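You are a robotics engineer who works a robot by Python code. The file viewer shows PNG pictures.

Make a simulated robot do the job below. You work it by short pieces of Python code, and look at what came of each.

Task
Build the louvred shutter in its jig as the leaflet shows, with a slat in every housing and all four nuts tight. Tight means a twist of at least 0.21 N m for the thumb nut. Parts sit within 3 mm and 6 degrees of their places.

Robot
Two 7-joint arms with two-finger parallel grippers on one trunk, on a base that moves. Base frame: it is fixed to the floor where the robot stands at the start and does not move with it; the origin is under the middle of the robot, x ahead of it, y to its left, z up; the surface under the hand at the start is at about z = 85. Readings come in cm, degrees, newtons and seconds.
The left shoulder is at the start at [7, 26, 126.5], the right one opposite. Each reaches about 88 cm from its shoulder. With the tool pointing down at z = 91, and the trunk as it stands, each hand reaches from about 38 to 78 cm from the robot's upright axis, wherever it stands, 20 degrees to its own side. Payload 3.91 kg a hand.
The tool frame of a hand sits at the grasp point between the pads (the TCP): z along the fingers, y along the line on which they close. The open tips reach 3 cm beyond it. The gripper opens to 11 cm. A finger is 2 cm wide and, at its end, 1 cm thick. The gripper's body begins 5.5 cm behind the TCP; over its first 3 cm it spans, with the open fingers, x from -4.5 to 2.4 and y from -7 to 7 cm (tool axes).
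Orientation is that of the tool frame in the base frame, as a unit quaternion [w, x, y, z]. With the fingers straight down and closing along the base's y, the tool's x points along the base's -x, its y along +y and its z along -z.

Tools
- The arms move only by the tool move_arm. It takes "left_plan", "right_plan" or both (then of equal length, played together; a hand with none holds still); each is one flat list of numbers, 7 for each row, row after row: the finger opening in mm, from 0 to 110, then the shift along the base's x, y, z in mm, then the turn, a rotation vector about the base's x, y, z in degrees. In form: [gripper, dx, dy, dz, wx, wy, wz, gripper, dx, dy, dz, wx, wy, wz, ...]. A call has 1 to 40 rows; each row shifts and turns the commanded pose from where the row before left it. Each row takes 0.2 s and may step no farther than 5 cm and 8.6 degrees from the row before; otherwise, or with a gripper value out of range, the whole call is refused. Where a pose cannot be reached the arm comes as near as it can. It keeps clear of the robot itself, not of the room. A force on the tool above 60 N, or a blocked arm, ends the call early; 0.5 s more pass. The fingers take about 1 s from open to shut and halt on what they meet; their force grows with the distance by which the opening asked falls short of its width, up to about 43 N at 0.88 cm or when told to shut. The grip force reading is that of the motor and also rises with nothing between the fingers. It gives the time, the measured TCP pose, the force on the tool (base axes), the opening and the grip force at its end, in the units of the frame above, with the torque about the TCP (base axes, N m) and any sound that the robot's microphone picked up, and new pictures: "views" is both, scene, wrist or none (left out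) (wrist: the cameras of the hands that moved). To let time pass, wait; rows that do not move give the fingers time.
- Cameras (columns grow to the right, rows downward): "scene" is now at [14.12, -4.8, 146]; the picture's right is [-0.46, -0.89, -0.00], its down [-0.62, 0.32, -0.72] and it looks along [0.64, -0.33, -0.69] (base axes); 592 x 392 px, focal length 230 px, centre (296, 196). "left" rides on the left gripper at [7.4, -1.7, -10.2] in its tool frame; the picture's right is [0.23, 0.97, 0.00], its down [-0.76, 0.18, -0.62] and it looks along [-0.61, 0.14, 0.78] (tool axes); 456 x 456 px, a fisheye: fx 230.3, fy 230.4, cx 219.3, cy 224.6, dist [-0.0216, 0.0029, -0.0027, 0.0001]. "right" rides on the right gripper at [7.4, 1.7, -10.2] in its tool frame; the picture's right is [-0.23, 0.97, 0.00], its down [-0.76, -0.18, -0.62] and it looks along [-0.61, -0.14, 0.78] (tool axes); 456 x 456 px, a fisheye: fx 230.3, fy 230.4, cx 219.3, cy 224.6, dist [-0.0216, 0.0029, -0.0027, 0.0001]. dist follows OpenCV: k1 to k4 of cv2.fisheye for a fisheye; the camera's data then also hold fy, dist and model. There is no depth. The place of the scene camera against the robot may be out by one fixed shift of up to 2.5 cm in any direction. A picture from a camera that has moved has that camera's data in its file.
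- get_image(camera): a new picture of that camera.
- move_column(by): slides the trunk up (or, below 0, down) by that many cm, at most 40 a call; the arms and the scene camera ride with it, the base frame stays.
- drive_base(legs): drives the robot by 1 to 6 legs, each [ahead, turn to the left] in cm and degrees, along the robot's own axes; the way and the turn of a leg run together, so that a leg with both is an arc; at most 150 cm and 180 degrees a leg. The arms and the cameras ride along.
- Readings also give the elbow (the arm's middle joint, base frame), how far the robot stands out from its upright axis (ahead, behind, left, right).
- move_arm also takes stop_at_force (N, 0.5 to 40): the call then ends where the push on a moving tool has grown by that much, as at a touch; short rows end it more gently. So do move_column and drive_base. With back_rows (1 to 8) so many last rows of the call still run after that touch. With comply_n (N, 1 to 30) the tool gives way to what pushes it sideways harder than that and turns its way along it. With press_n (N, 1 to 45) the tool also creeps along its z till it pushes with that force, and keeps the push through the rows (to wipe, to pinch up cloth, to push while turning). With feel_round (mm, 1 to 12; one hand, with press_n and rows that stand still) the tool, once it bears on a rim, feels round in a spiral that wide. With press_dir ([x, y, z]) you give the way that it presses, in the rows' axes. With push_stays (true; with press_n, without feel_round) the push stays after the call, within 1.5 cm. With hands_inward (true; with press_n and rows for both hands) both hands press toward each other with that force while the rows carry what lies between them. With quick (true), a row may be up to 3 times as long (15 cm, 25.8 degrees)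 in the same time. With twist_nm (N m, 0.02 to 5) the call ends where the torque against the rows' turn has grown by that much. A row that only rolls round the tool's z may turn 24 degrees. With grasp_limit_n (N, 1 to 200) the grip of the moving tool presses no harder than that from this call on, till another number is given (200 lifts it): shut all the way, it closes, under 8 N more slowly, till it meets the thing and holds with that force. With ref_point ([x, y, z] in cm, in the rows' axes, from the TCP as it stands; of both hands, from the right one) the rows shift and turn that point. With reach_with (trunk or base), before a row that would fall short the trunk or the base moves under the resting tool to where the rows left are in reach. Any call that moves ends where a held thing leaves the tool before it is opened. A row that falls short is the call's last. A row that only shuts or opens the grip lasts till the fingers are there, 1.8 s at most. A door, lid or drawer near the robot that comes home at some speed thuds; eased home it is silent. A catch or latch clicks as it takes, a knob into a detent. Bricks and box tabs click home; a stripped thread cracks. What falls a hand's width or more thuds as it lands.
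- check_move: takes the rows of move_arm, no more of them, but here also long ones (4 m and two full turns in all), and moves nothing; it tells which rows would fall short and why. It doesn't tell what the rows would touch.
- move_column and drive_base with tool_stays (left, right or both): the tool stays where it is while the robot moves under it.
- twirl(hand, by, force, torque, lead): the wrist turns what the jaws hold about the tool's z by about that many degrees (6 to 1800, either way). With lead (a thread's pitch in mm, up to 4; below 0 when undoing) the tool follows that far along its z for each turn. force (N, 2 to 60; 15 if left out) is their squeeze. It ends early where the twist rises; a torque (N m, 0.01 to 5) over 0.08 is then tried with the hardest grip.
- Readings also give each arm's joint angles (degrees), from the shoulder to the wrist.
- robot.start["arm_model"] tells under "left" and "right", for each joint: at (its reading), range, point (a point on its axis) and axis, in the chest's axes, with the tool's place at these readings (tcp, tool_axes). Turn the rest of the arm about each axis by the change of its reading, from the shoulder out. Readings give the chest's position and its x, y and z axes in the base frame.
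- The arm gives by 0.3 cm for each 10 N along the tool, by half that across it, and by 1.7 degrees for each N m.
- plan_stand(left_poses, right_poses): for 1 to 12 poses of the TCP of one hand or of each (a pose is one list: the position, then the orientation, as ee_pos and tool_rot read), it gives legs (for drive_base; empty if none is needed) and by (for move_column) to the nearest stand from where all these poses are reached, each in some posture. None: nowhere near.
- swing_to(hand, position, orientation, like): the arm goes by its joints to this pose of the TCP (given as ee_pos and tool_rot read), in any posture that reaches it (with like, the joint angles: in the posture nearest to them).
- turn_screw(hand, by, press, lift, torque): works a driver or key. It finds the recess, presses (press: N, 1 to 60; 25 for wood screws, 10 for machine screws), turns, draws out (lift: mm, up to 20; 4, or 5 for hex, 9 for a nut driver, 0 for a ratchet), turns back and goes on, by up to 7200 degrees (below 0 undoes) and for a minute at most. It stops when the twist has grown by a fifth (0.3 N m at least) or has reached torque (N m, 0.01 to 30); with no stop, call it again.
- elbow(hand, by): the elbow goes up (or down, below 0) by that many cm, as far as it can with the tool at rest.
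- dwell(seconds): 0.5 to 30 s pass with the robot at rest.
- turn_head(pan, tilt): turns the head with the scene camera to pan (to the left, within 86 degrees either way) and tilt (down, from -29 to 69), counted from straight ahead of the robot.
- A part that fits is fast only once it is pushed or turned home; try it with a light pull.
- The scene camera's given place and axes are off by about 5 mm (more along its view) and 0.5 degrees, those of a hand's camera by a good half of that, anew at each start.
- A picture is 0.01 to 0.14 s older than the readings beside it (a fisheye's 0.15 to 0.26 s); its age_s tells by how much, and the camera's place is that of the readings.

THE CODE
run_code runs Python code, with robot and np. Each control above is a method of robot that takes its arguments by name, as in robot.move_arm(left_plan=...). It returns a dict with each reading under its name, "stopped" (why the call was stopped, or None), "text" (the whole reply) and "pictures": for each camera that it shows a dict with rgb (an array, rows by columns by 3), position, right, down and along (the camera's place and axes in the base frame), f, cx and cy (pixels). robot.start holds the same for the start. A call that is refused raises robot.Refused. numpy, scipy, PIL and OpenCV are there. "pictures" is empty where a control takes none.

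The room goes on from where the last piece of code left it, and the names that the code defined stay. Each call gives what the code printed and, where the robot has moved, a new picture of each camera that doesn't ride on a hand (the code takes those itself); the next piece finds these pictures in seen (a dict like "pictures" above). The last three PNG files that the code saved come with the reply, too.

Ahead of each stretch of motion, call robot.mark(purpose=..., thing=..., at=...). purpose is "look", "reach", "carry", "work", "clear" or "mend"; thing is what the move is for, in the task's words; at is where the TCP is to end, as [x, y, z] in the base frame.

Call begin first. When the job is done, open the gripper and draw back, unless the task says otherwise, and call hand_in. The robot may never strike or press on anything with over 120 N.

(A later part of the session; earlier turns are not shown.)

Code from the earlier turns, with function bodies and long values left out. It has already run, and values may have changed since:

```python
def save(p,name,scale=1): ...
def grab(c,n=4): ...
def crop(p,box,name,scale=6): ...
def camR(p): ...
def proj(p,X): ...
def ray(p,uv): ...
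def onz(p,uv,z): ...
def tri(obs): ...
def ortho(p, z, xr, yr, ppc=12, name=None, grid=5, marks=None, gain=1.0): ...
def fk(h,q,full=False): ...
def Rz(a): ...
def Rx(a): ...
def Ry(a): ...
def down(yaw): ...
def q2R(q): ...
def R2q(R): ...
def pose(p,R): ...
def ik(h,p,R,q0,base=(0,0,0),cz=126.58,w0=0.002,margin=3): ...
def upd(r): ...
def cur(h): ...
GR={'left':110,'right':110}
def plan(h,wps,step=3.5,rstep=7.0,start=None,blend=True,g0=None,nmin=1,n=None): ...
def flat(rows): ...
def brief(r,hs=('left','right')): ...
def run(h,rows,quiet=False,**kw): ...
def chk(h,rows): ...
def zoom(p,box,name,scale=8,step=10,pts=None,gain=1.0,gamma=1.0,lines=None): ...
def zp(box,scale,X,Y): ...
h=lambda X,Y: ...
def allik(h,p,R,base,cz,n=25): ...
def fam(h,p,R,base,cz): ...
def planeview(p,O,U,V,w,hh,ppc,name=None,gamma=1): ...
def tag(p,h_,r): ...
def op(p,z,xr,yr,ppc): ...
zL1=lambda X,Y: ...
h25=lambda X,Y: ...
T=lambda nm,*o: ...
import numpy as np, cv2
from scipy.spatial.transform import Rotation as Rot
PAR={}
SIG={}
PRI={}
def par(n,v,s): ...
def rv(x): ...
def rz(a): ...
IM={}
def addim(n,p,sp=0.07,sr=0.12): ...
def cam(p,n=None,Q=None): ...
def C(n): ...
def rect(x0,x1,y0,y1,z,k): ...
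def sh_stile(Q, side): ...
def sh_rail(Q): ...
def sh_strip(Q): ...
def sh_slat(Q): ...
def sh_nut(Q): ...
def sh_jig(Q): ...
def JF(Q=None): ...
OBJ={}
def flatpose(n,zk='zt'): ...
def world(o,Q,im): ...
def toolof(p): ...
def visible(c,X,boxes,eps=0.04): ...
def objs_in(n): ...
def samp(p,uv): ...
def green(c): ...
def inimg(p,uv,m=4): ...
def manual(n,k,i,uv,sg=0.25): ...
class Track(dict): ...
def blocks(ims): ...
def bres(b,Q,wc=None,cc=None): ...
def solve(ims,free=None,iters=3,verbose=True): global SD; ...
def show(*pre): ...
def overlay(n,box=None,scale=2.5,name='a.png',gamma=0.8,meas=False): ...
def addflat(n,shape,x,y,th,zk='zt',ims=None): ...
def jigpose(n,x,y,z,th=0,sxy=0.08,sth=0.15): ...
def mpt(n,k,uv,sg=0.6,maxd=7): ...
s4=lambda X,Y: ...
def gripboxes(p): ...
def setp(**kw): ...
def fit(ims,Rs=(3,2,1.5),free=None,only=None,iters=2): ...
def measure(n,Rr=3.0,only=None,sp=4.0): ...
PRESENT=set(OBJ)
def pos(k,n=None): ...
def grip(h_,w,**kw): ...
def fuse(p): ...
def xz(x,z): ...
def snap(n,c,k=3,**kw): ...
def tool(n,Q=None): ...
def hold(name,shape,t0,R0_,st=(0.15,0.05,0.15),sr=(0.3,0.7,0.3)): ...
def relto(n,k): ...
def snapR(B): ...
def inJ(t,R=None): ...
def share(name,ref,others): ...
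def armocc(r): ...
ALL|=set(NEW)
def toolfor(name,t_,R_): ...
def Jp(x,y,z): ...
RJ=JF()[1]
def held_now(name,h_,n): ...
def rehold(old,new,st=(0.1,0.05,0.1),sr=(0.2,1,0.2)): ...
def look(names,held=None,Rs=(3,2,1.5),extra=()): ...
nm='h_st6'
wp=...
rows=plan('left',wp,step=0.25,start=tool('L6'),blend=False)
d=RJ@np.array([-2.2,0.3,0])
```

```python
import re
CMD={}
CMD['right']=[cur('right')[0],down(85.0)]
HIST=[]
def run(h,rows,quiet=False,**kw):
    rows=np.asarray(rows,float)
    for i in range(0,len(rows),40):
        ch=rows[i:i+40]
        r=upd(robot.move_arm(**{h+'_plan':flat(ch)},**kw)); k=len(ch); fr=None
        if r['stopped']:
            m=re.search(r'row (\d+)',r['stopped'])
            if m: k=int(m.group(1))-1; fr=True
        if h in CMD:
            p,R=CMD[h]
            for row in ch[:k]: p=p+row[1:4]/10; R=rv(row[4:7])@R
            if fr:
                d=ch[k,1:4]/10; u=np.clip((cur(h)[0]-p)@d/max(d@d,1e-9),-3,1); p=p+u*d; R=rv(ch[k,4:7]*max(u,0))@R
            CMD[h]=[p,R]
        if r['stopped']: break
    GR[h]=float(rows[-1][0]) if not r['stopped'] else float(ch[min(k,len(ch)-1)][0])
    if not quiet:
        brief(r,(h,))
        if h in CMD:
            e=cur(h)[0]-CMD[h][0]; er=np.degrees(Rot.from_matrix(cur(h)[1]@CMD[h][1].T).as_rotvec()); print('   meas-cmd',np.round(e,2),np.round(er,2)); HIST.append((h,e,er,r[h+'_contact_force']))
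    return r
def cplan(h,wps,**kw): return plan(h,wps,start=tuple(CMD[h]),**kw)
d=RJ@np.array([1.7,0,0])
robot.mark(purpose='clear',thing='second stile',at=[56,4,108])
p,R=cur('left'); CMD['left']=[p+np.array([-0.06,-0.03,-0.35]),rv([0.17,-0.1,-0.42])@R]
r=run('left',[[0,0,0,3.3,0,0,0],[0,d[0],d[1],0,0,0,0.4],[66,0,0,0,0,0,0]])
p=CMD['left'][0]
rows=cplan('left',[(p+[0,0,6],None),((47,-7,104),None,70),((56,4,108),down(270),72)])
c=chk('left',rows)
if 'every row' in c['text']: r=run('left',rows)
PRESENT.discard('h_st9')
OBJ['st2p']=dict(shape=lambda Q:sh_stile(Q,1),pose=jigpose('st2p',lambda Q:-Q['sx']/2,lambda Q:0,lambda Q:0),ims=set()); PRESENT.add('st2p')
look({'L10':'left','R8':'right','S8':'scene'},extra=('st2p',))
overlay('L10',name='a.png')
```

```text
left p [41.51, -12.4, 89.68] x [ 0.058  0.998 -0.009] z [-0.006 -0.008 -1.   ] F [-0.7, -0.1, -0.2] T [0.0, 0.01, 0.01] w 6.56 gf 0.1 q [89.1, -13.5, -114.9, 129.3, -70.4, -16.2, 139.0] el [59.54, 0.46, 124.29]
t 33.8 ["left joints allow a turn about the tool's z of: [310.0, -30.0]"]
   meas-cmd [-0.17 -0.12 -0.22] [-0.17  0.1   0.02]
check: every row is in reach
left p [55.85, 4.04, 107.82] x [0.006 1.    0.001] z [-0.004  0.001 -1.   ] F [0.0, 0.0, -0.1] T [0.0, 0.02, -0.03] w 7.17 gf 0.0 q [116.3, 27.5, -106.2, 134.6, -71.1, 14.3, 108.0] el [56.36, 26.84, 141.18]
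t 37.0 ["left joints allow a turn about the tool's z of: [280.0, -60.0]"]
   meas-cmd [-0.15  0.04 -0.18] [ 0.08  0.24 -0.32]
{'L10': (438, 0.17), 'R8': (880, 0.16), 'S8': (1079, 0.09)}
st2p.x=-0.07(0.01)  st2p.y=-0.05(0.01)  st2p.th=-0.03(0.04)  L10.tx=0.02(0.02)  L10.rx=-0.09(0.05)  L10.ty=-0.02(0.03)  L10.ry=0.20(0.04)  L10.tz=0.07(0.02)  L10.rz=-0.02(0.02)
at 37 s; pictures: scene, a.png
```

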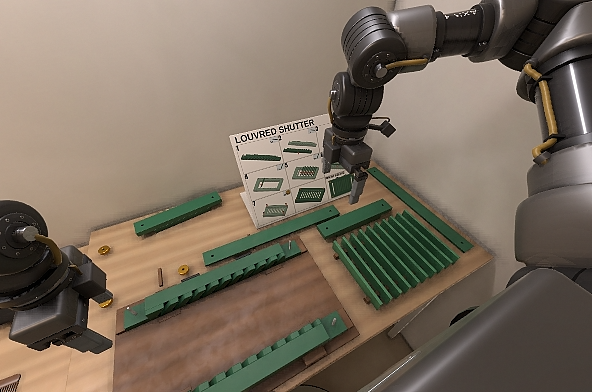

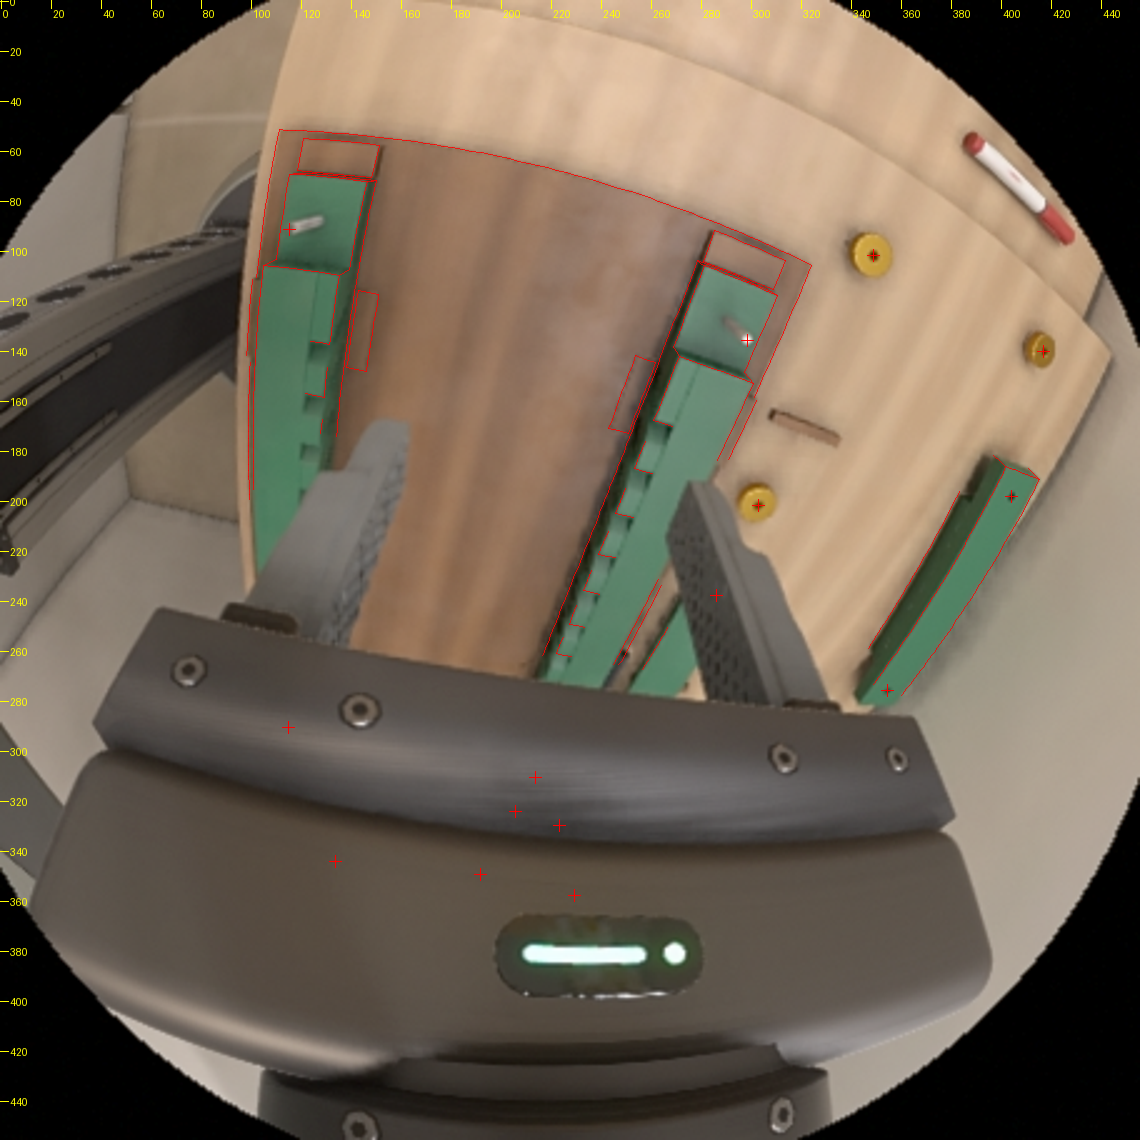

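```python
def intool(n,uv,x=1.0):
    p=C(n); t,R=tool(n); o=R.T@(p['position']-t); d=R.T@ray(p,uv); return np.round(o+d*(x-o[0])/d[0],2)
print(IM['L3']['w'],[intool('L3',h25(*u)).tolist() for u in [(407,424),(378,420),(338,472),(312,480),(243,604),(688,482),(722,486),(746,548),(770,556),(828,700)]])
g=np.array([PAR['rl1.x'],PAR['rl1.y'],0]); yaw=PAR['rl1.th']+90
rows=cplan('right',[(g+[0,1.5,102],down(yaw),70),(g+[0,0,95],down(yaw),60)])
c=chk('right',np.vstack([rows,[[60,0,0,-60,0,0,0]]]))
if 'every row' in c['text']:
    robot.mark(purpose='reach',thing='first rail',at=list(g+[0,0,89.2]))
    r=run('right',rows)
    look({'R9':'right'}); fit(ALL,(1.5,)); show(''); show('right','rl1','R9','sl')
    overlay('R9',name='a.png')
```

```text
7.19 [[1.0, -3.74, 2.73], [1.0, -4.48, 2.7], [1.0, -4.67, 0.04], [1.0, -5.1, -0.41], [1.0, -5.05, -4.11], [1.0, 3.52, 2.61], [1.0, 4.58, 2.84], [1.0, 4.44, 0.06], [1.0, 5.06, -0.07], [1.0, 4.96, -4.3]]
check: every row is in reach
right p [62.57, -58.16, 95.0] x [-0.057 -0.998 -0.003] z [ 0.     0.003 -1.   ] F [0.6, -0.4, -0.5] T [0.0, -0.05, -0.04] w 5.95 gf 0.0 q [106.0, 55.7, -125.8, 102.5, -66.2, 4.1, 45.9] el [44.09, -69.6, 130.86]
t 39.1 ["right joints allow a turn about the tool's z of: [130.0, -220.0]"]
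   meas-cmd [-0.14 -0.07  0.  ] [ 0.16 -0.   -0.01]
{'R9': (676, 0.16)}
R9.tx=0.02(0.02)  R9.rx=-0.10(0.07)  R9.ty=0.07(0.02)  R9.ry=-0.03(0.06)  R9.tz=-0.03(0.01)  R9.rz=-0.05(0.02)
{'L3': (474, 0.14), 'S5': (829, 0.08), 'S3': (809, 0.08), 'S7': (819, 0.07), 'S8': (1077, 0.09), 'R2': (888, 0.15), 'L5': (206, 0.12), 'R6': (876, 0.16), 'R5': (873, 0.16), 'L2': (458, 0.16), 'L9': (205, 0.15), 'S4': (818, 0.08), 'L4': (392, 0.17), 'S6': (829, 0.08), 'L7': (203, 0.19), 'R3': (865, 0.16), 'L0': (358, 0.22), 'R0': (946, 0.17), 'R8': (880, 0.15), 'R4': (875, 0.16), 'R7': (871, 0.16), 'L10': (438, 0.16), 'R9': (676, 0.17), 'R1': (698, 0.15), 'L1': (266, 0.14), 'S1': (948, 0.12), 'S2': (1181, 0.09), 'L6': (207, 0.17), 'L8': (201, 0.2)}
zt=84.93(0.05)  zj=85.86(0.05)  Jx=52.88(0.02)  Jy=-12.91(0.02)  Jth=-3.15(0.05)  Ws=4.48(0.01)  Ls=44.93(0.04)  Hs=3.38(0.01)  Hl=1.69(0.02)  lap=4.98(0.01)  hd=1.16(0.20)  h0=12.88(0.15)  pitch=3.20(0.00)  mouth=1.40(0.30)  sy=39.94(0.04)  sx=22.47(0.03)  Hstud=5.56(0.05)  Wr=4.88(0.01)  Lr=26.91(0.03)  Wc=4.46(0.01)  Lc=44.85(0.04)  Hc=0.80(0.20)  Lsl=20.17(0.02)  Tsl=0.79(0.00)  Wsl=3.44(0.04)  Dn=2.70(0.20)  Hn=1.39(0.02)  jX=15.53(0.02)  jY=24.95(0.03)  bo0=13.61(0.02)  bo1=15.32(0.02)  by0=11.03(0.02)  by1=15.92(0.02)  bh=0.98(0.02)  be0=9.07(0.02)  be1=13.46(0.02)  bey0=22.60(0.03)  bey1=24.49(0.02)  bi0=7.54(0.02)  bi1=8.81(0.02)  bih=0.25(0.03)  zs1=86.56(0.05)  zs2=86.17(0.12)  zsl=88.95(0.05)
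right.tx=0.07(0.05)  right.rx=-0.20(0.05)  right.ty=0.30(0.05)  right.ry=0.15(0.06)  right.tz=-0.08(0.06)  right.rz=0.24(0.06)  rl1.x=62.71(0.05)  rl1.y=-58.03(0.05)  rl1.th=-3.23(0.06)  sl0.x=48.17(0.04)  sl0.y=-45.18(0.04)  sl0.th=-3.07(0.07)  sl1.x=47.90(0.04)  sl1.y=-48.25(0.04)  sl1.th=-3.04(0.07)  sl2.x=47.73(0.05)  sl2.y=-51.35(0.05)  sl2.th=-3.08(0.07)  sl3.x=47.56(0.05)  sl3.y=-54.43(0.05)  sl3.th=-3.00(0.07)  sl4.x=47.37(0.05)  sl4.y=-57.52(0.05)  sl4.th=-3.06(0.07)  sl5.x=47.22(0.05)  sl5.y=-60.61(0.05)  sl5.th=-3.04(0.07)  sl6.x=47.03(0.06)  sl6.y=-63.72(0.06)  sl6.th=-3.19(0.10)  sl7.x=46.86(0.06)  sl7.y=-66.79(0.06)  sl7.th=-3.21(0.10)  sl8.x=46.69(0.06)  sl8.y=-69.86(0.06)  sl8.th=-3.21(0.15)  sl9.x=46.49(0.06)  sl9.y=-72.91(0.07)  sl9.th=-2.98(0.18)  R9.tx=0.02(0.03)  R9.rx=-0.01(0.08)  R9.ty=0.05(0.04)  R9.ry=-0.04(0.07)  R9.tz=-0.02(0.03)  R9.rz=-0.00(0.05)
at 39 s; pictures: scene, a.png
```

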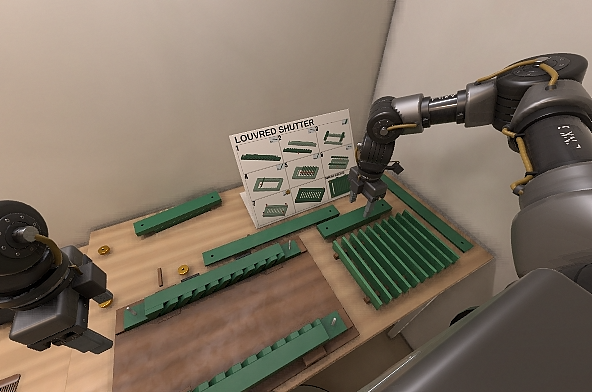

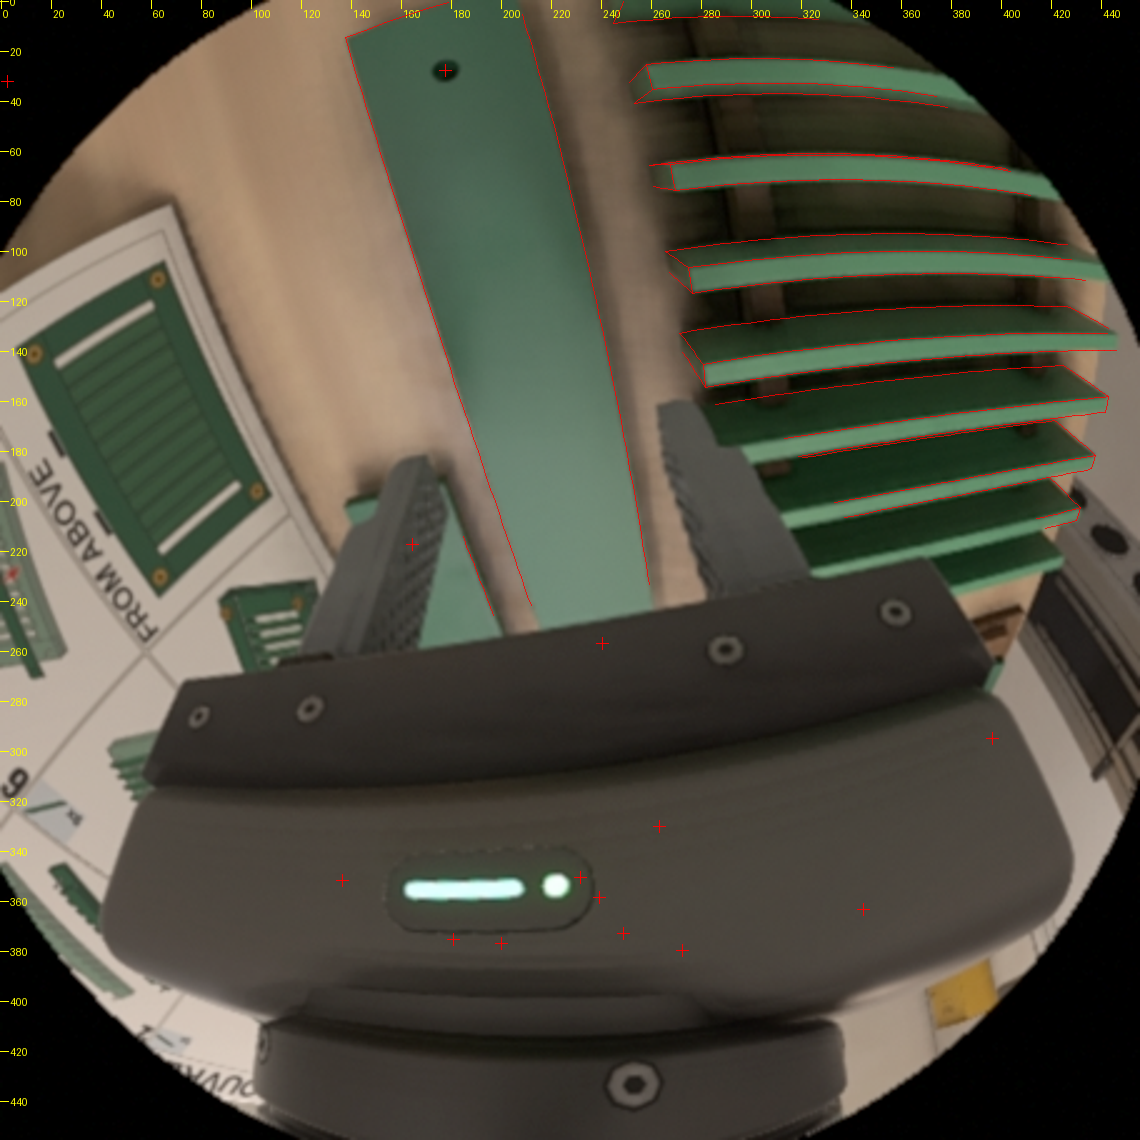

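```python
def gripboxes(p):
    if p['hand']=='scene': return p.get('occ',[])
    t,R=toolof(p); w=p.get('w',9)/2; B=[(t,R,np.array([-2.5,-7.5,-9.]),np.array([2.5,7.5,-5.5]))]
    for s in (1,-1):
        a,b=sorted((s*(w-.15),s*(w+1.2))); B.append((t,R,np.array([-1.25,a,-1]),np.array([1.25,b,3.1])))
        a,b=sorted((s*(w-.15),s*(w+1.75))); B.append((t,R,np.array([-1.3,a,-6]),np.array([1.3,b,0.3])))
    return B+p.get('occ',[])
def resync(h_,n,a=0.5):
    "move the tracked command toward the fitted pose"
    t,R=tool(n); CMD[h_][0]=CMD[h_][0]+a*(t-CMD[h_][0])
resync('right','R9')
t_,R_=pos('rl1'); g=t_+R_@np.array([0,-1.5,0]); g[2]=88.9; yaw=PAR['rl1.th']+90
rows=cplan('right',[(g+[0,0,3.5],down(yaw),60),(g,down(yaw),60)],step=2.2)
r=run('right',np.vstack([rows,[[0,0,0,0,0,0,0]]]))
PRESENT.discard('rl1'); snap('R10','right'); a,B=relto('R10','rl1'); print(a,np.round(B,3))
hold('h_r1',sh_rail,[a[0],0,a[2]],snapR(B)); OBJ['h_r1']['ims'].add('R10'); ALL.add('R10')
fit(['R10'],(4,2.5,1.5),free=lambda k:k.startswith(('R10.','h_r1.'))); show('R10.','h_r1.')
overlay('R10',name='a.png')
```

```text
right p [62.46, -59.41, 88.82] x [-0.057 -0.998 -0.004] z [-0.001  0.004 -1.   ] F [0.1, 0.8, 0.6] T [-0.06, 0.01, -0.06] w 4.87 gf 43.1 q [97.3, 55.2, -126.3, 96.9, -59.4, 0.8, 41.6] el [44.6, -69.38, 127.49]
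t 41.4 ["right joints allow a turn about the tool's z of: [130.0, -220.0]"]
   meas-cmd [-0.17  0.12 -0.08] [ 0.25  0.07 -0.01]
[-1.45500707 -0.12851572  3.92355128] [[-0.001 -1.    -0.002]
 [-1.     0.001  0.001]
 [-0.001  0.002 -1.   ]]
{'R10': (362, 0.18)}
R10.tx=0.03(0.01)  R10.rx=-0.01(0.07)  R10.ty=0.03(0.02)  R10.ry=-0.03(0.07)  R10.tz=-0.00(0.01)  R10.rz=0.08(0.05)  h_r1.x=-1.47(0.01)  h_r1.rx=0.11(0.28)  h_r1.y=0.08(0.02)  h_r1.ry=0.49(0.28)  h_r1.z=3.99(0.05)  h_r1.rz=0.26(0.09)
at 41 s; pictures: scene, a.png
```

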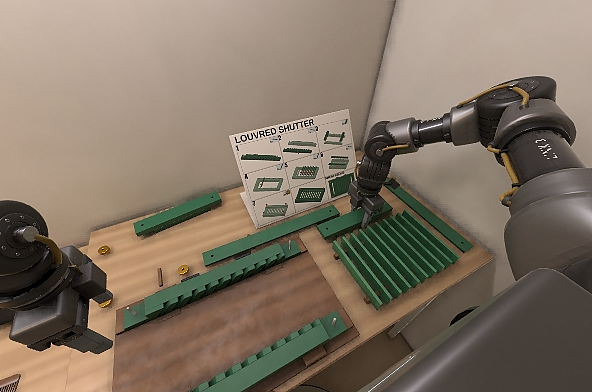

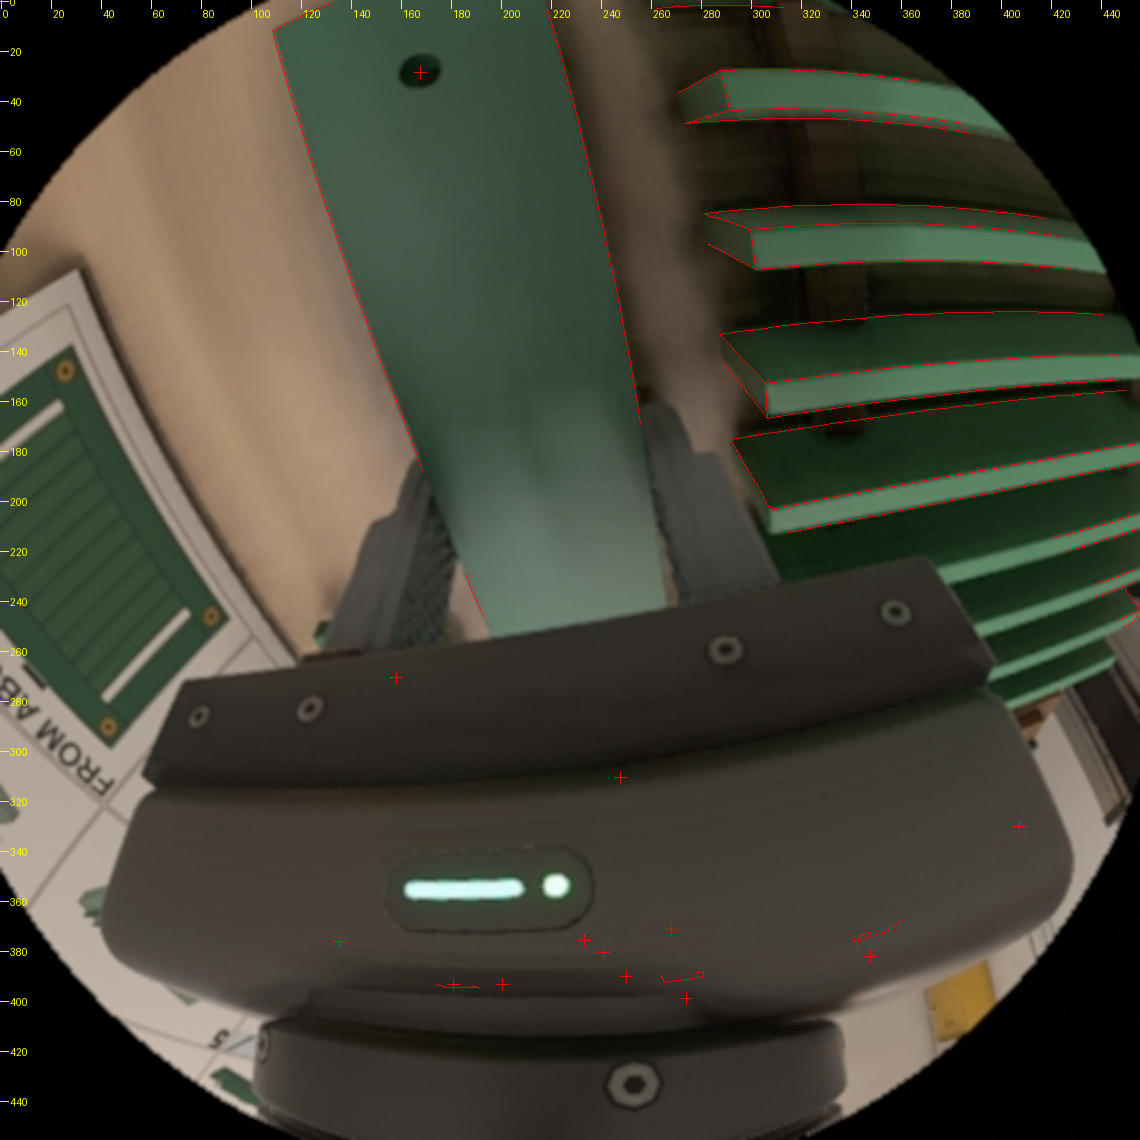

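```python
for k in list(SIG):
    if k.startswith('h_') and k.endswith('.y'): SIG[k]=0.025; PRI[k]=0
    if k.startswith('h_') and k.endswith('.rz'): SIG[k]=0.12; PRI[k]=0
fit(ALL,(1.5,)); show('right','left','h_r1')
RJ=JF()[1]
def studs():
    out={}
    for k,nm in (('st1','F'),('st2p','N')):
        X=world(OBJ[k],PAR,None)[4]; out[nm+'L']=X[0]; out[nm+'R']=X[1]
    return out
S_=studs(); print({k:inJ(v) for k,v in S_.items()})
def railtarget(a,b,z,B):
    "rail pose with holes over studs a (local +y) and b"
    m=(a+b)/2; d=a-b; th=np.degrees(np.arctan2(d[1],d[0]))-90
    return np.array([m[0],m[1],PAR['zj']+z]),rz(th)
t1,R1_=toolfor('h_r1',*railtarget(S_['NR'],S_['FR'],4.5,None)); print(t1,R1_[:,0])
p=CMD['right'][0]
rows=cplan('right',[(p+[0,0,6.5],None),((59,-52,99),down(110)),(t1+[0.5,-3,5.5],R1_),(t1+[0,0,3.5],R1_),(t1,R1_)],rstep=7.5)
c=chk('right',rows)
if 'every row' in c['text']:
    robot.mark(purpose='carry',thing='first rail',at=list(t1-[0,0,4.5]))
    r=run('right',rows)
    rehold('h_r1','h_r2',sr=(0.2,1,0.1))
    look({'R11':'right','L11':'left','S9':'scene'},'h_r2')
    X=world(OBJ['h_r2'],PAR,'R11')[4]; print('holes-studs N,F',inJ(X[0])-inJ(S_['NR']),inJ(X[1])-inJ(S_['FR']))
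    overlay('R11',name='a.png'); overlay('S9',(240,200,420,380),6,name='b.png')
```

```text
{'L3': (499, 0.14), 'S5': (831, 0.08), 'S3': (812, 0.08), 'S7': (820, 0.07), 'S8': (1079, 0.09), 'R2': (890, 0.15), 'L5': (214, 0.13), 'R6': (876, 0.16), 'R5': (876, 0.16), 'L2': (464, 0.17), 'L9': (214, 0.15), 'S4': (817, 0.08), 'L4': (411, 0.2), 'S6': (831, 0.07), 'L7': (212, 0.18), 'R3': (870, 0.16), 'L0': (359, 0.22), 'R0': (976, 0.17), 'R8': (883, 0.16), 'R4': (876, 0.16), 'R7': (876, 0.16), 'L10': (446, 0.16), 'R9': (686, 0.15), 'R1': (712, 0.15), 'R10': (364, 0.17), 'L1': (266, 0.14), 'S1': (947, 0.12), 'S2': (1180, 0.08), 'L6': (215, 0.18), 'L8': (208, 0.19)}
left.tx=0.12(0.01)  left.rx=0.07(0.05)  left.ty=-0.23(0.03)  left.ry=0.06(0.04)  left.tz=0.12(0.04)  left.rz=0.35(0.04)  right.tx=-0.01(0.03)  right.rx=-0.18(0.05)  right.ty=0.33(0.05)  right.ry=0.18(0.05)  right.tz=-0.08(0.06)  right.rz=0.19(0.05)  h_r1.x=-1.47(0.04)  h_r1.rx=0.10(0.28)  h_r1.y=0.02(0.02)  h_r1.ry=0.32(0.28)  h_r1.z=3.95(0.07)  h_r1.rz=0.11(0.08)
{'FL': array([11.26, 19.94,  5.56]), 'FR': array([ 11.24, -20.01,   5.56]), 'NL': array([-11.29,  19.93,   5.56]), 'NR': array([-11.33, -20.02,   5.56])}
[ 53.27342995 -32.94892116  94.30332058] [ 0.99865146 -0.05161065 -0.00562109]
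check: every row is in reach
right p [53.18, -33.03, 94.42] x [ 0.998 -0.054 -0.01 ] z [-0.01  0.   -1.  ] F [0.4, 0.5, -0.9] T [-0.01, 0.01, -0.03] w 4.87 gf 42.9 q [99.5, 25.4, -117.7, 132.3, -66.5, -8.5, 13.8] el [56.86, -53.94, 130.79]
t 45.3 ["right joints allow a turn about the tool's z of: [150.0, -180.0]"]
   meas-cmd [-0.09 -0.08  0.12] [ 0.1   0.25 -0.14]
{'R11': (695, 0.2), 'L11': (457, 0.18), 'S9': (820, 0.09)}
h_r2.x=-1.40(0.01)  h_r2.rx=-0.04(0.19)  h_r2.y=0.02(0.01)  h_r2.ry=-0.38(0.18)  h_r2.z=3.99(0.03)  h_r2.rz=-0.10(0.06)  R11.tx=0.05(0.01)  R11.rx=0.07(0.02)  R11.ty=0.12(0.01)  R11.ry=-0.00(0.04)  R11.tz=-0.03(0.01)  R11.rz=-0.10(0.02)
in jig frame (array([-1.000e-02, -1.992e+01,  4.600e+00]), array([ 0.58, -0.1 , 89.88]))
holes-studs N,F [0.12 0.11 2.54] [0.01 0.06 2.31]
at 45 s; pictures: scene, a.png, b.png
```

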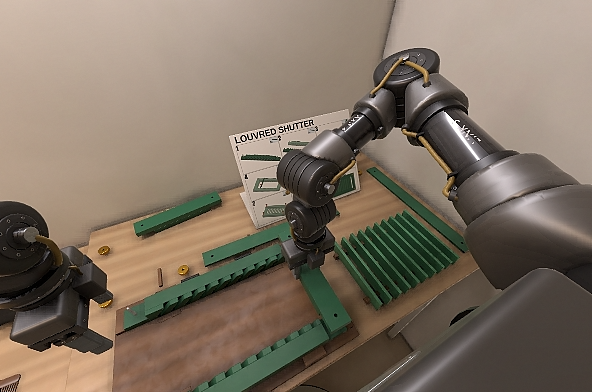

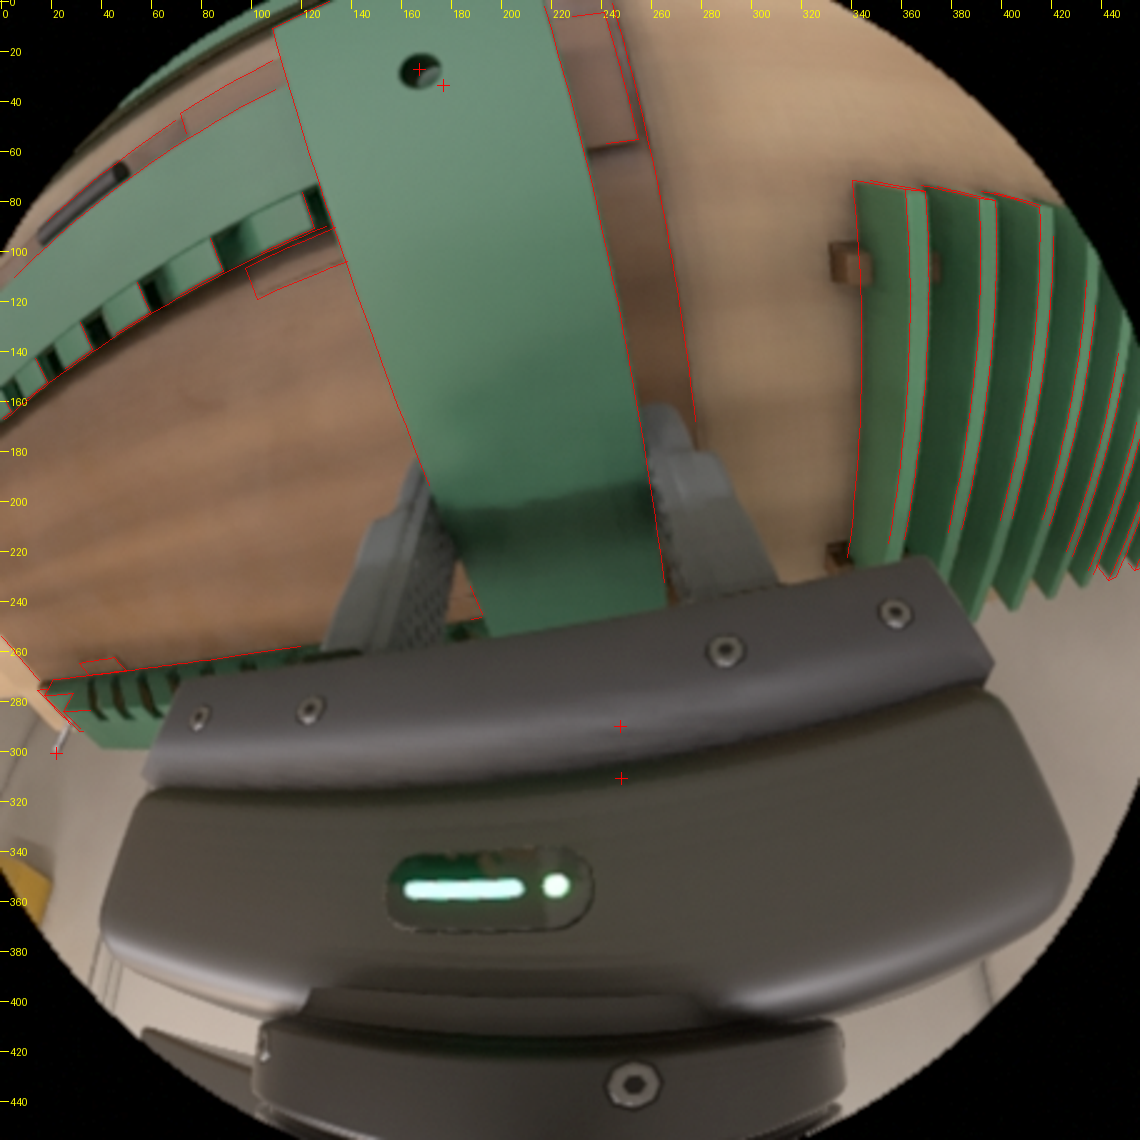

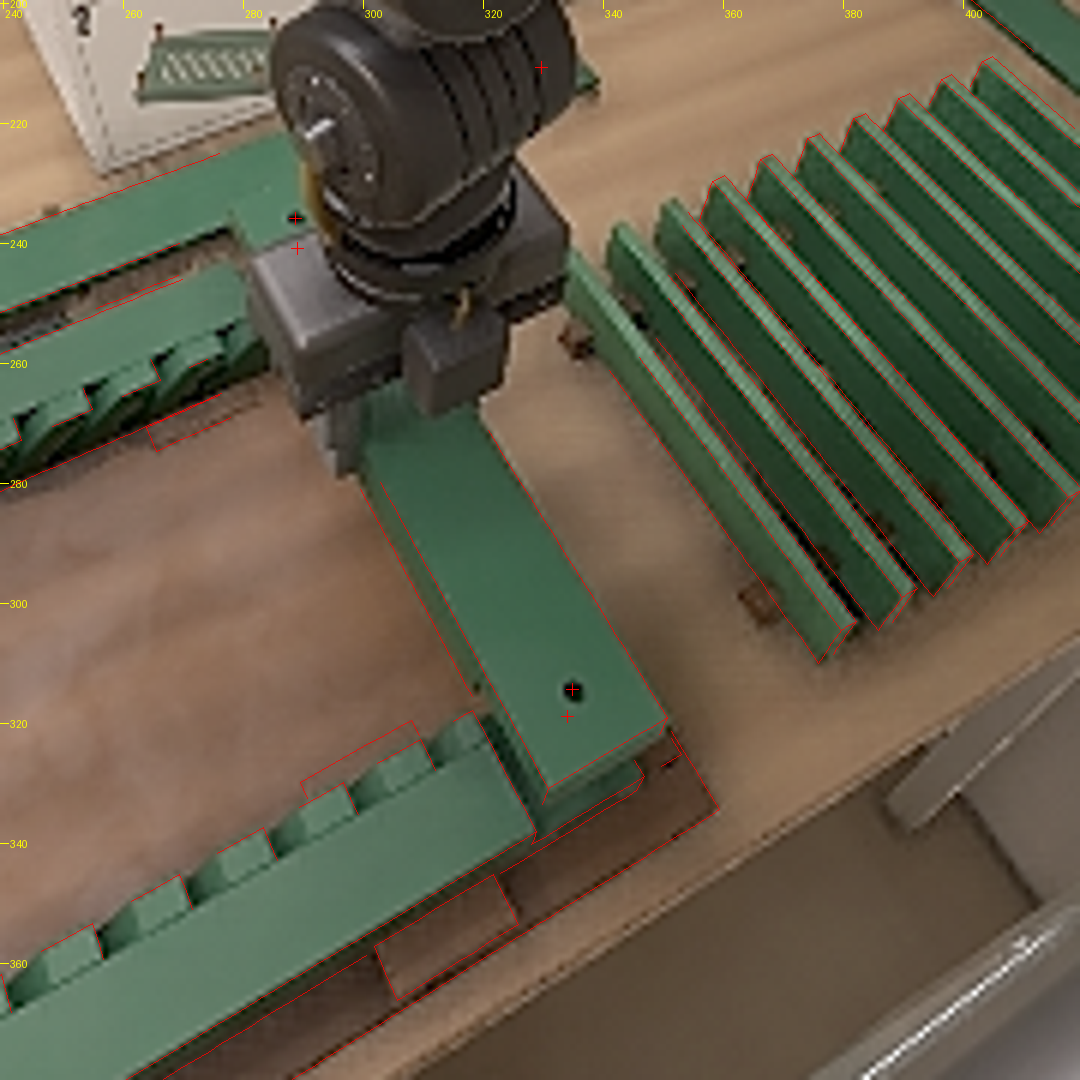

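```python
OBJ['h_r2']['noholes']=True; PAR['h_r2.x']=PRI['h_r2.x']=PAR['h_r1.x']; SIG['h_r2.x']=0.02
d=RJ@np.array([0,-0.85,0])
rows=[[0,d[0],d[1],-3,0,-0.2,0.05]]+[[0,0,0,-3,0,0,0]]*3+[[0,0,0,-5,0,0,0]]*7+[[0,0,0,-3,0,0,0]]
r=run('right',rows,stop_at_force=7)
print(inJ(*held_now('h_r2','right','R11')))
```

```text
STOPPED: stopped in row 11 (right hand): the force on the tool changed by as much as was asked; the commanded pose now lies on the row's line, as far along as the tool got
right p [53.11, -32.92, 91.14] x [ 0.998 -0.054 -0.016] z [-0.016  0.    -1.   ] F [0.7, -0.8, -2.0] T [-0.02, -0.12, 0.03] w 4.84 gf 42.8 q [94.4, 25.2, -119.7, 128.2, -65.0, -12.5, 9.9] el [56.95, -53.81, 127.72]
t 47.9 ["right joints allow a turn about the tool's z of: [160.0, -180.0]", "stopped in row 11 (right hand): the force on the tool changed by as much as was asked; the commanded pose now lies on the row's line, as far along as the tool got"]
   meas-cmd [-0.16  0.11  0.  ] [ 0.11  0.79 -0.19]
(array([ -0.18, -19.82,   1.33]), array([ 0.92, -0.09, 89.88]))
at 48 s; pictures: scene
```

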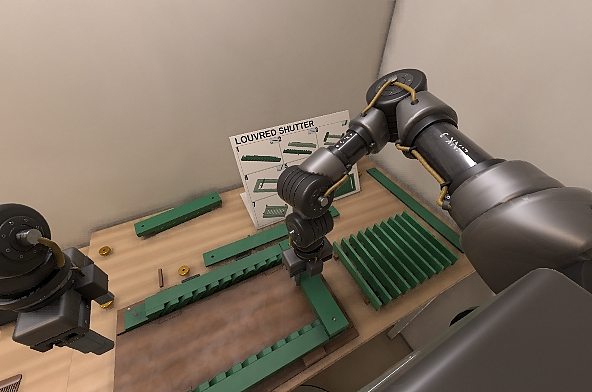

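```python
rehold('h_r2','h_r3',st=(0.03,0.025,0.1),sr=(0.2,1.5,0.1)); OBJ['h_r3']['noholes']=True
look({'R12':'right','L12':'left','S10':'scene'},'h_r3')
X=world(OBJ['h_r3'],PAR,'R12')[4]; print('holes-studs N,F',inJ(X[0])-inJ(S_['NR']),inJ(X[1])-inJ(S_['FR']))
overlay('R12',(60,0,300,160),6,name='a.png'); zoom(IM['S10'],(260,230,370,360),'b.png',9); overlay('S10',(260,230,370,360),9,name='c.png')
```

```text
{'R12': (517, 0.21), 'L12': (451, 0.15), 'S10': (787, 0.09)}
h_r3.x=-1.50(0.03)  h_r3.rx=-0.00(0.19)  h_r3.y=0.02(0.01)  h_r3.ry=-2.35(0.23)  h_r3.z=3.97(0.03)  h_r3.rz=0.00(0.06)  R12.tx=0.14(0.01)  R12.rx=0.17(0.02)  R12.ty=-0.08(0.01)  R12.ry=-0.01(0.04)  R12.tz=-0.13(0.01)  R12.rz=-0.09(0.02)
in jig frame (array([ -0.04, -20.01,   1.19]), array([ 3.3 , -0.21, 89.87]))
holes-studs N,F [ 0.27  0.03 -0.35] [ 0.12 -0.03 -1.64]
at 48 s; pictures: a.png, b.png, c.png
```

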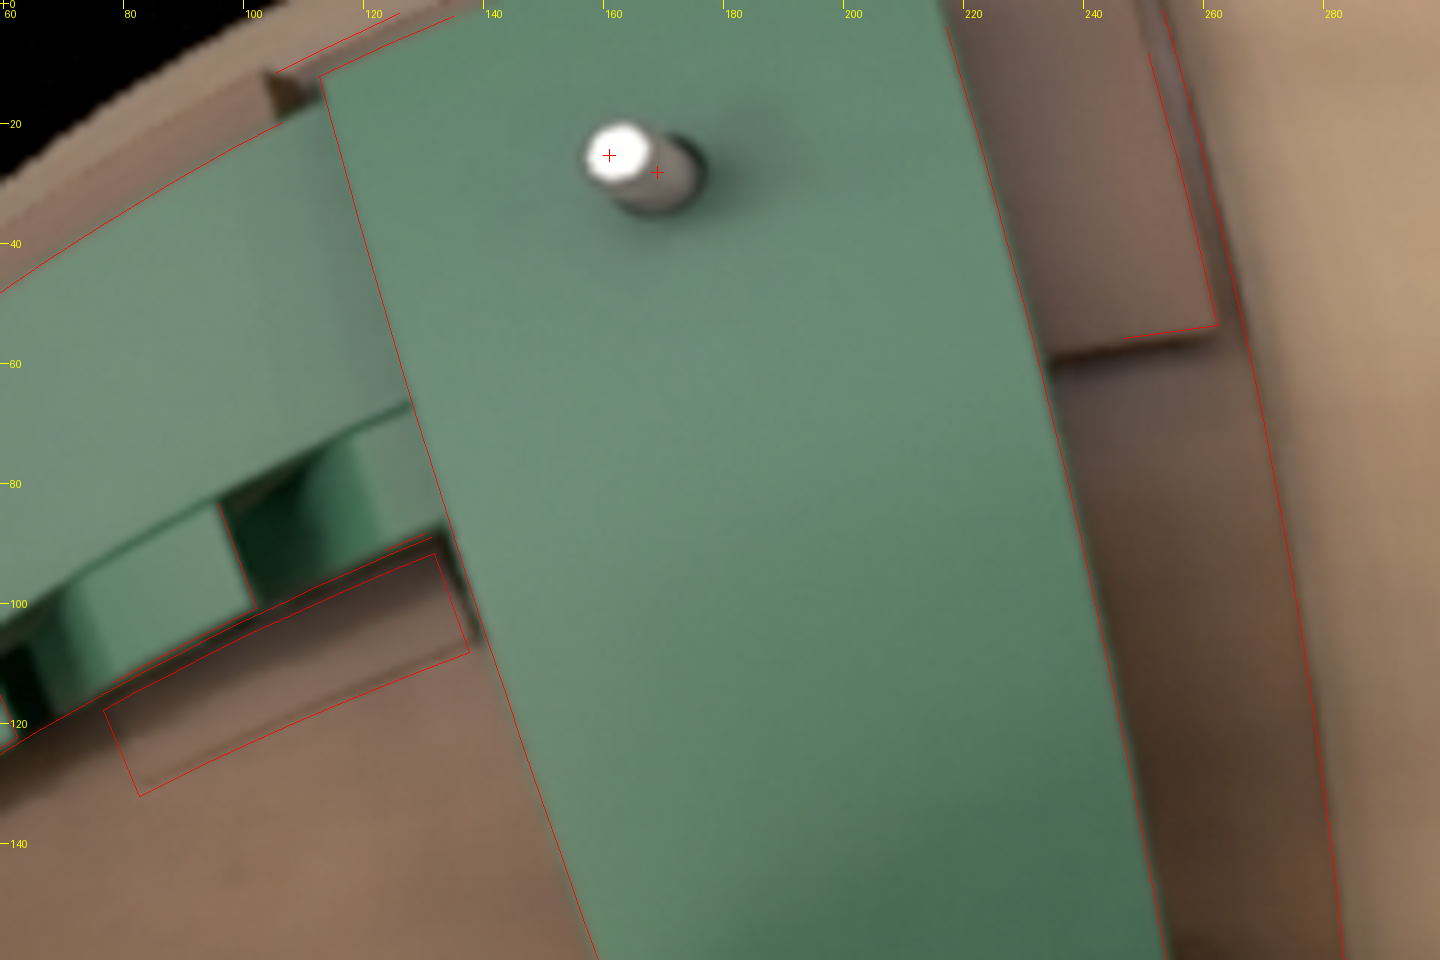

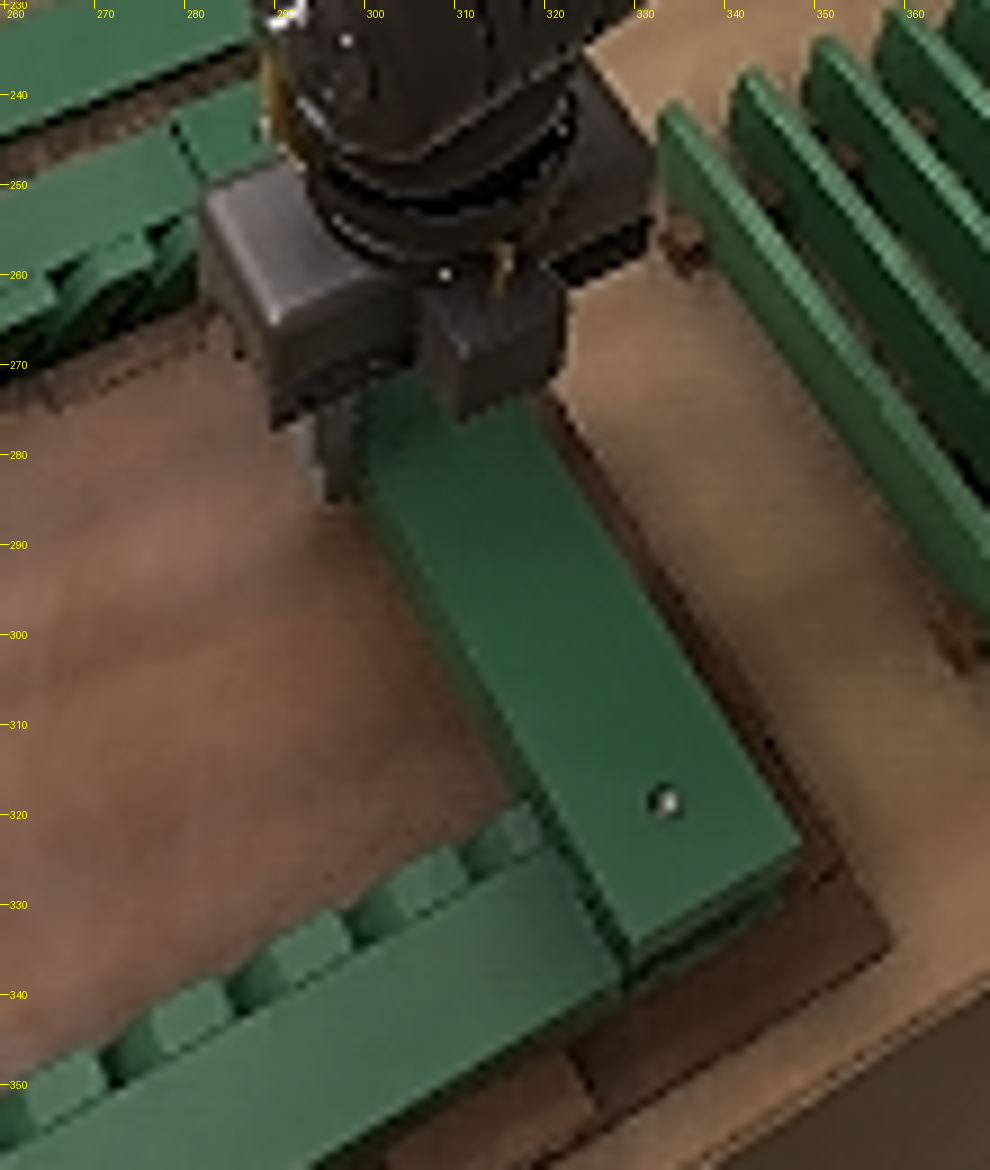

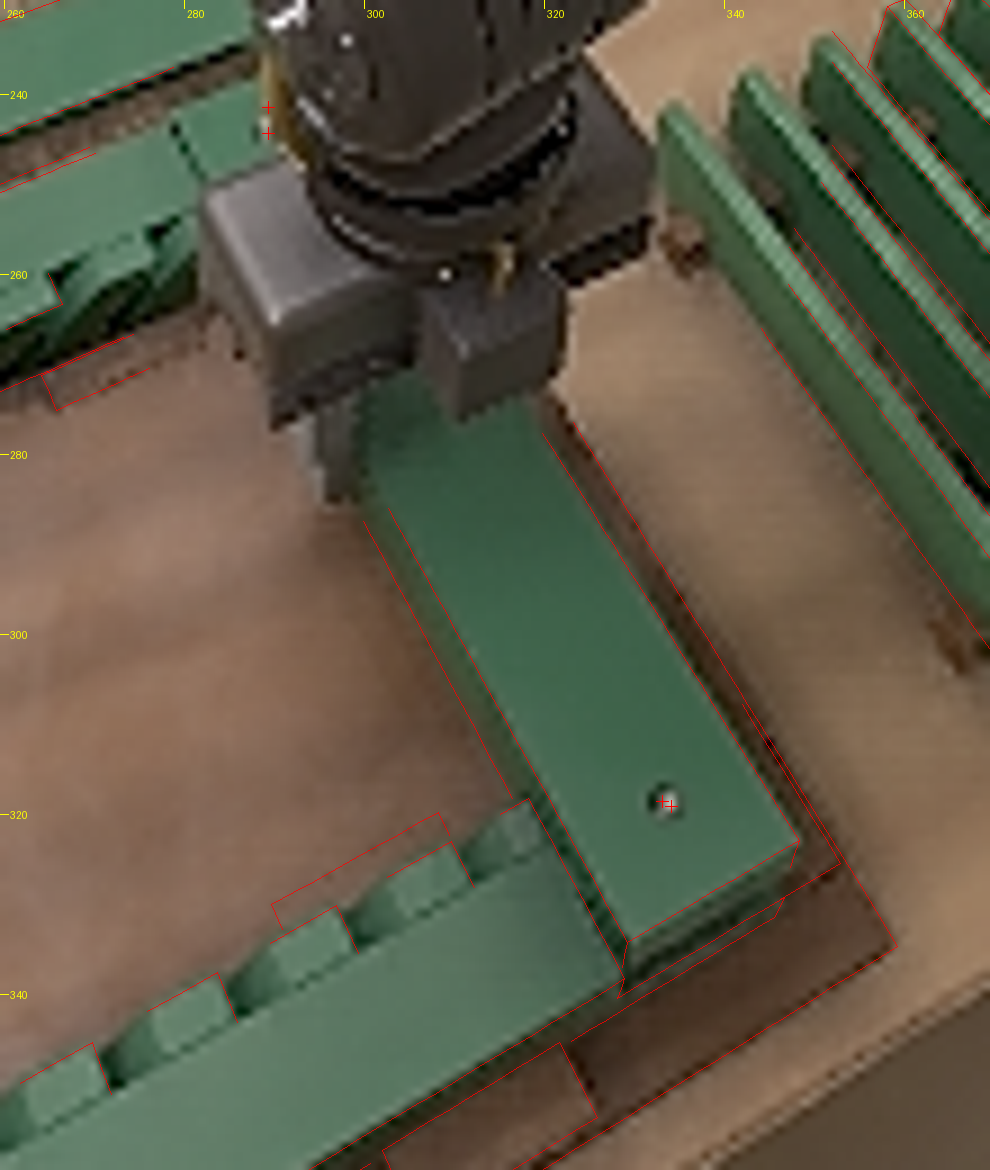

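```python
d=RJ@np.array([0.7,-1.0,0])
rows=[[0,d[0]/2,d[1]/2,2.5,0,-1.2,0.15],[0,d[0]/2,d[1]/2,2.5,0,-1.2,0.15]]+[[0,0,0,-2,0,0,0]]*3+[[0,0,0,-3,0,-0.15,0]]*5
r=run('right',rows,stop_at_force=5)
print(inJ(*held_now('h_r3','right','R12')))
rehold('h_r3','h_r4',st=(0.05,0.025,0.1),sr=(0.2,1.5,0.1)); OBJ['h_r4']['noholes']=True
look({'R13':'right','L13':'left','S11':'scene'},'h_r4')
overlay('R13',(60,0,300,160),6,name='a.png'); zoom(IM['S11'],(260,230,370,360),'b.png',9)
```

```text
STOPPED: stopped in row 10 (right hand): the force on the tool changed by as much as was asked; the commanded pose now lies on the row's line, as far along as the tool got
right p [53.24, -32.98, 89.89] x [ 0.998 -0.048  0.046] z [ 0.046 -0.003 -0.999] F [-0.4, 0.3, -1.8] T [-0.03, 0.1, 0.03] w 4.86 gf 43.4 q [92.5, 24.5, -120.6, 129.2, -65.5, -18.9, 11.1] el [57.55, -53.52, 126.74]
t 50.7 ["right joints allow a turn about the tool's z of: [160.0, -180.0]", "stopped in row 10 (right hand): the force on the tool changed by as much as was asked; the commanded pose now lies on the row's line, as far along as the tool got"]
   meas-cmd [-0.09  0.16  0.  ] [-0.09  0.24 -0.14]
(array([  0.34, -20.07,  -0.15]), array([-0.26, -0.19, 90.22]))
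{'R13': (483, 0.26), 'L13': (449, 0.18), 'S11': (759, 0.1)}
h_r4.x=-1.53(0.01)  h_r4.rx=0.03(0.19)  h_r4.y=0.02(0.01)  h_r4.ry=-0.36(0.22)  h_r4.z=3.92(0.04)  h_r4.rz=-0.04(0.06)  R13.tx=-0.00(0.01)  R13.rx=-0.03(0.02)  R13.ty=0.00(0.01)  R13.ry=-0.10(0.05)  R13.tz=-0.06(0.01)  R13.rz=0.14(0.02)
in jig frame (array([  0.15, -20.07,  -0.05]), array([-2.000e-02,  0.000e+00,  9.053e+01]))
at 51 s; pictures: scene, a.png, b.png
```

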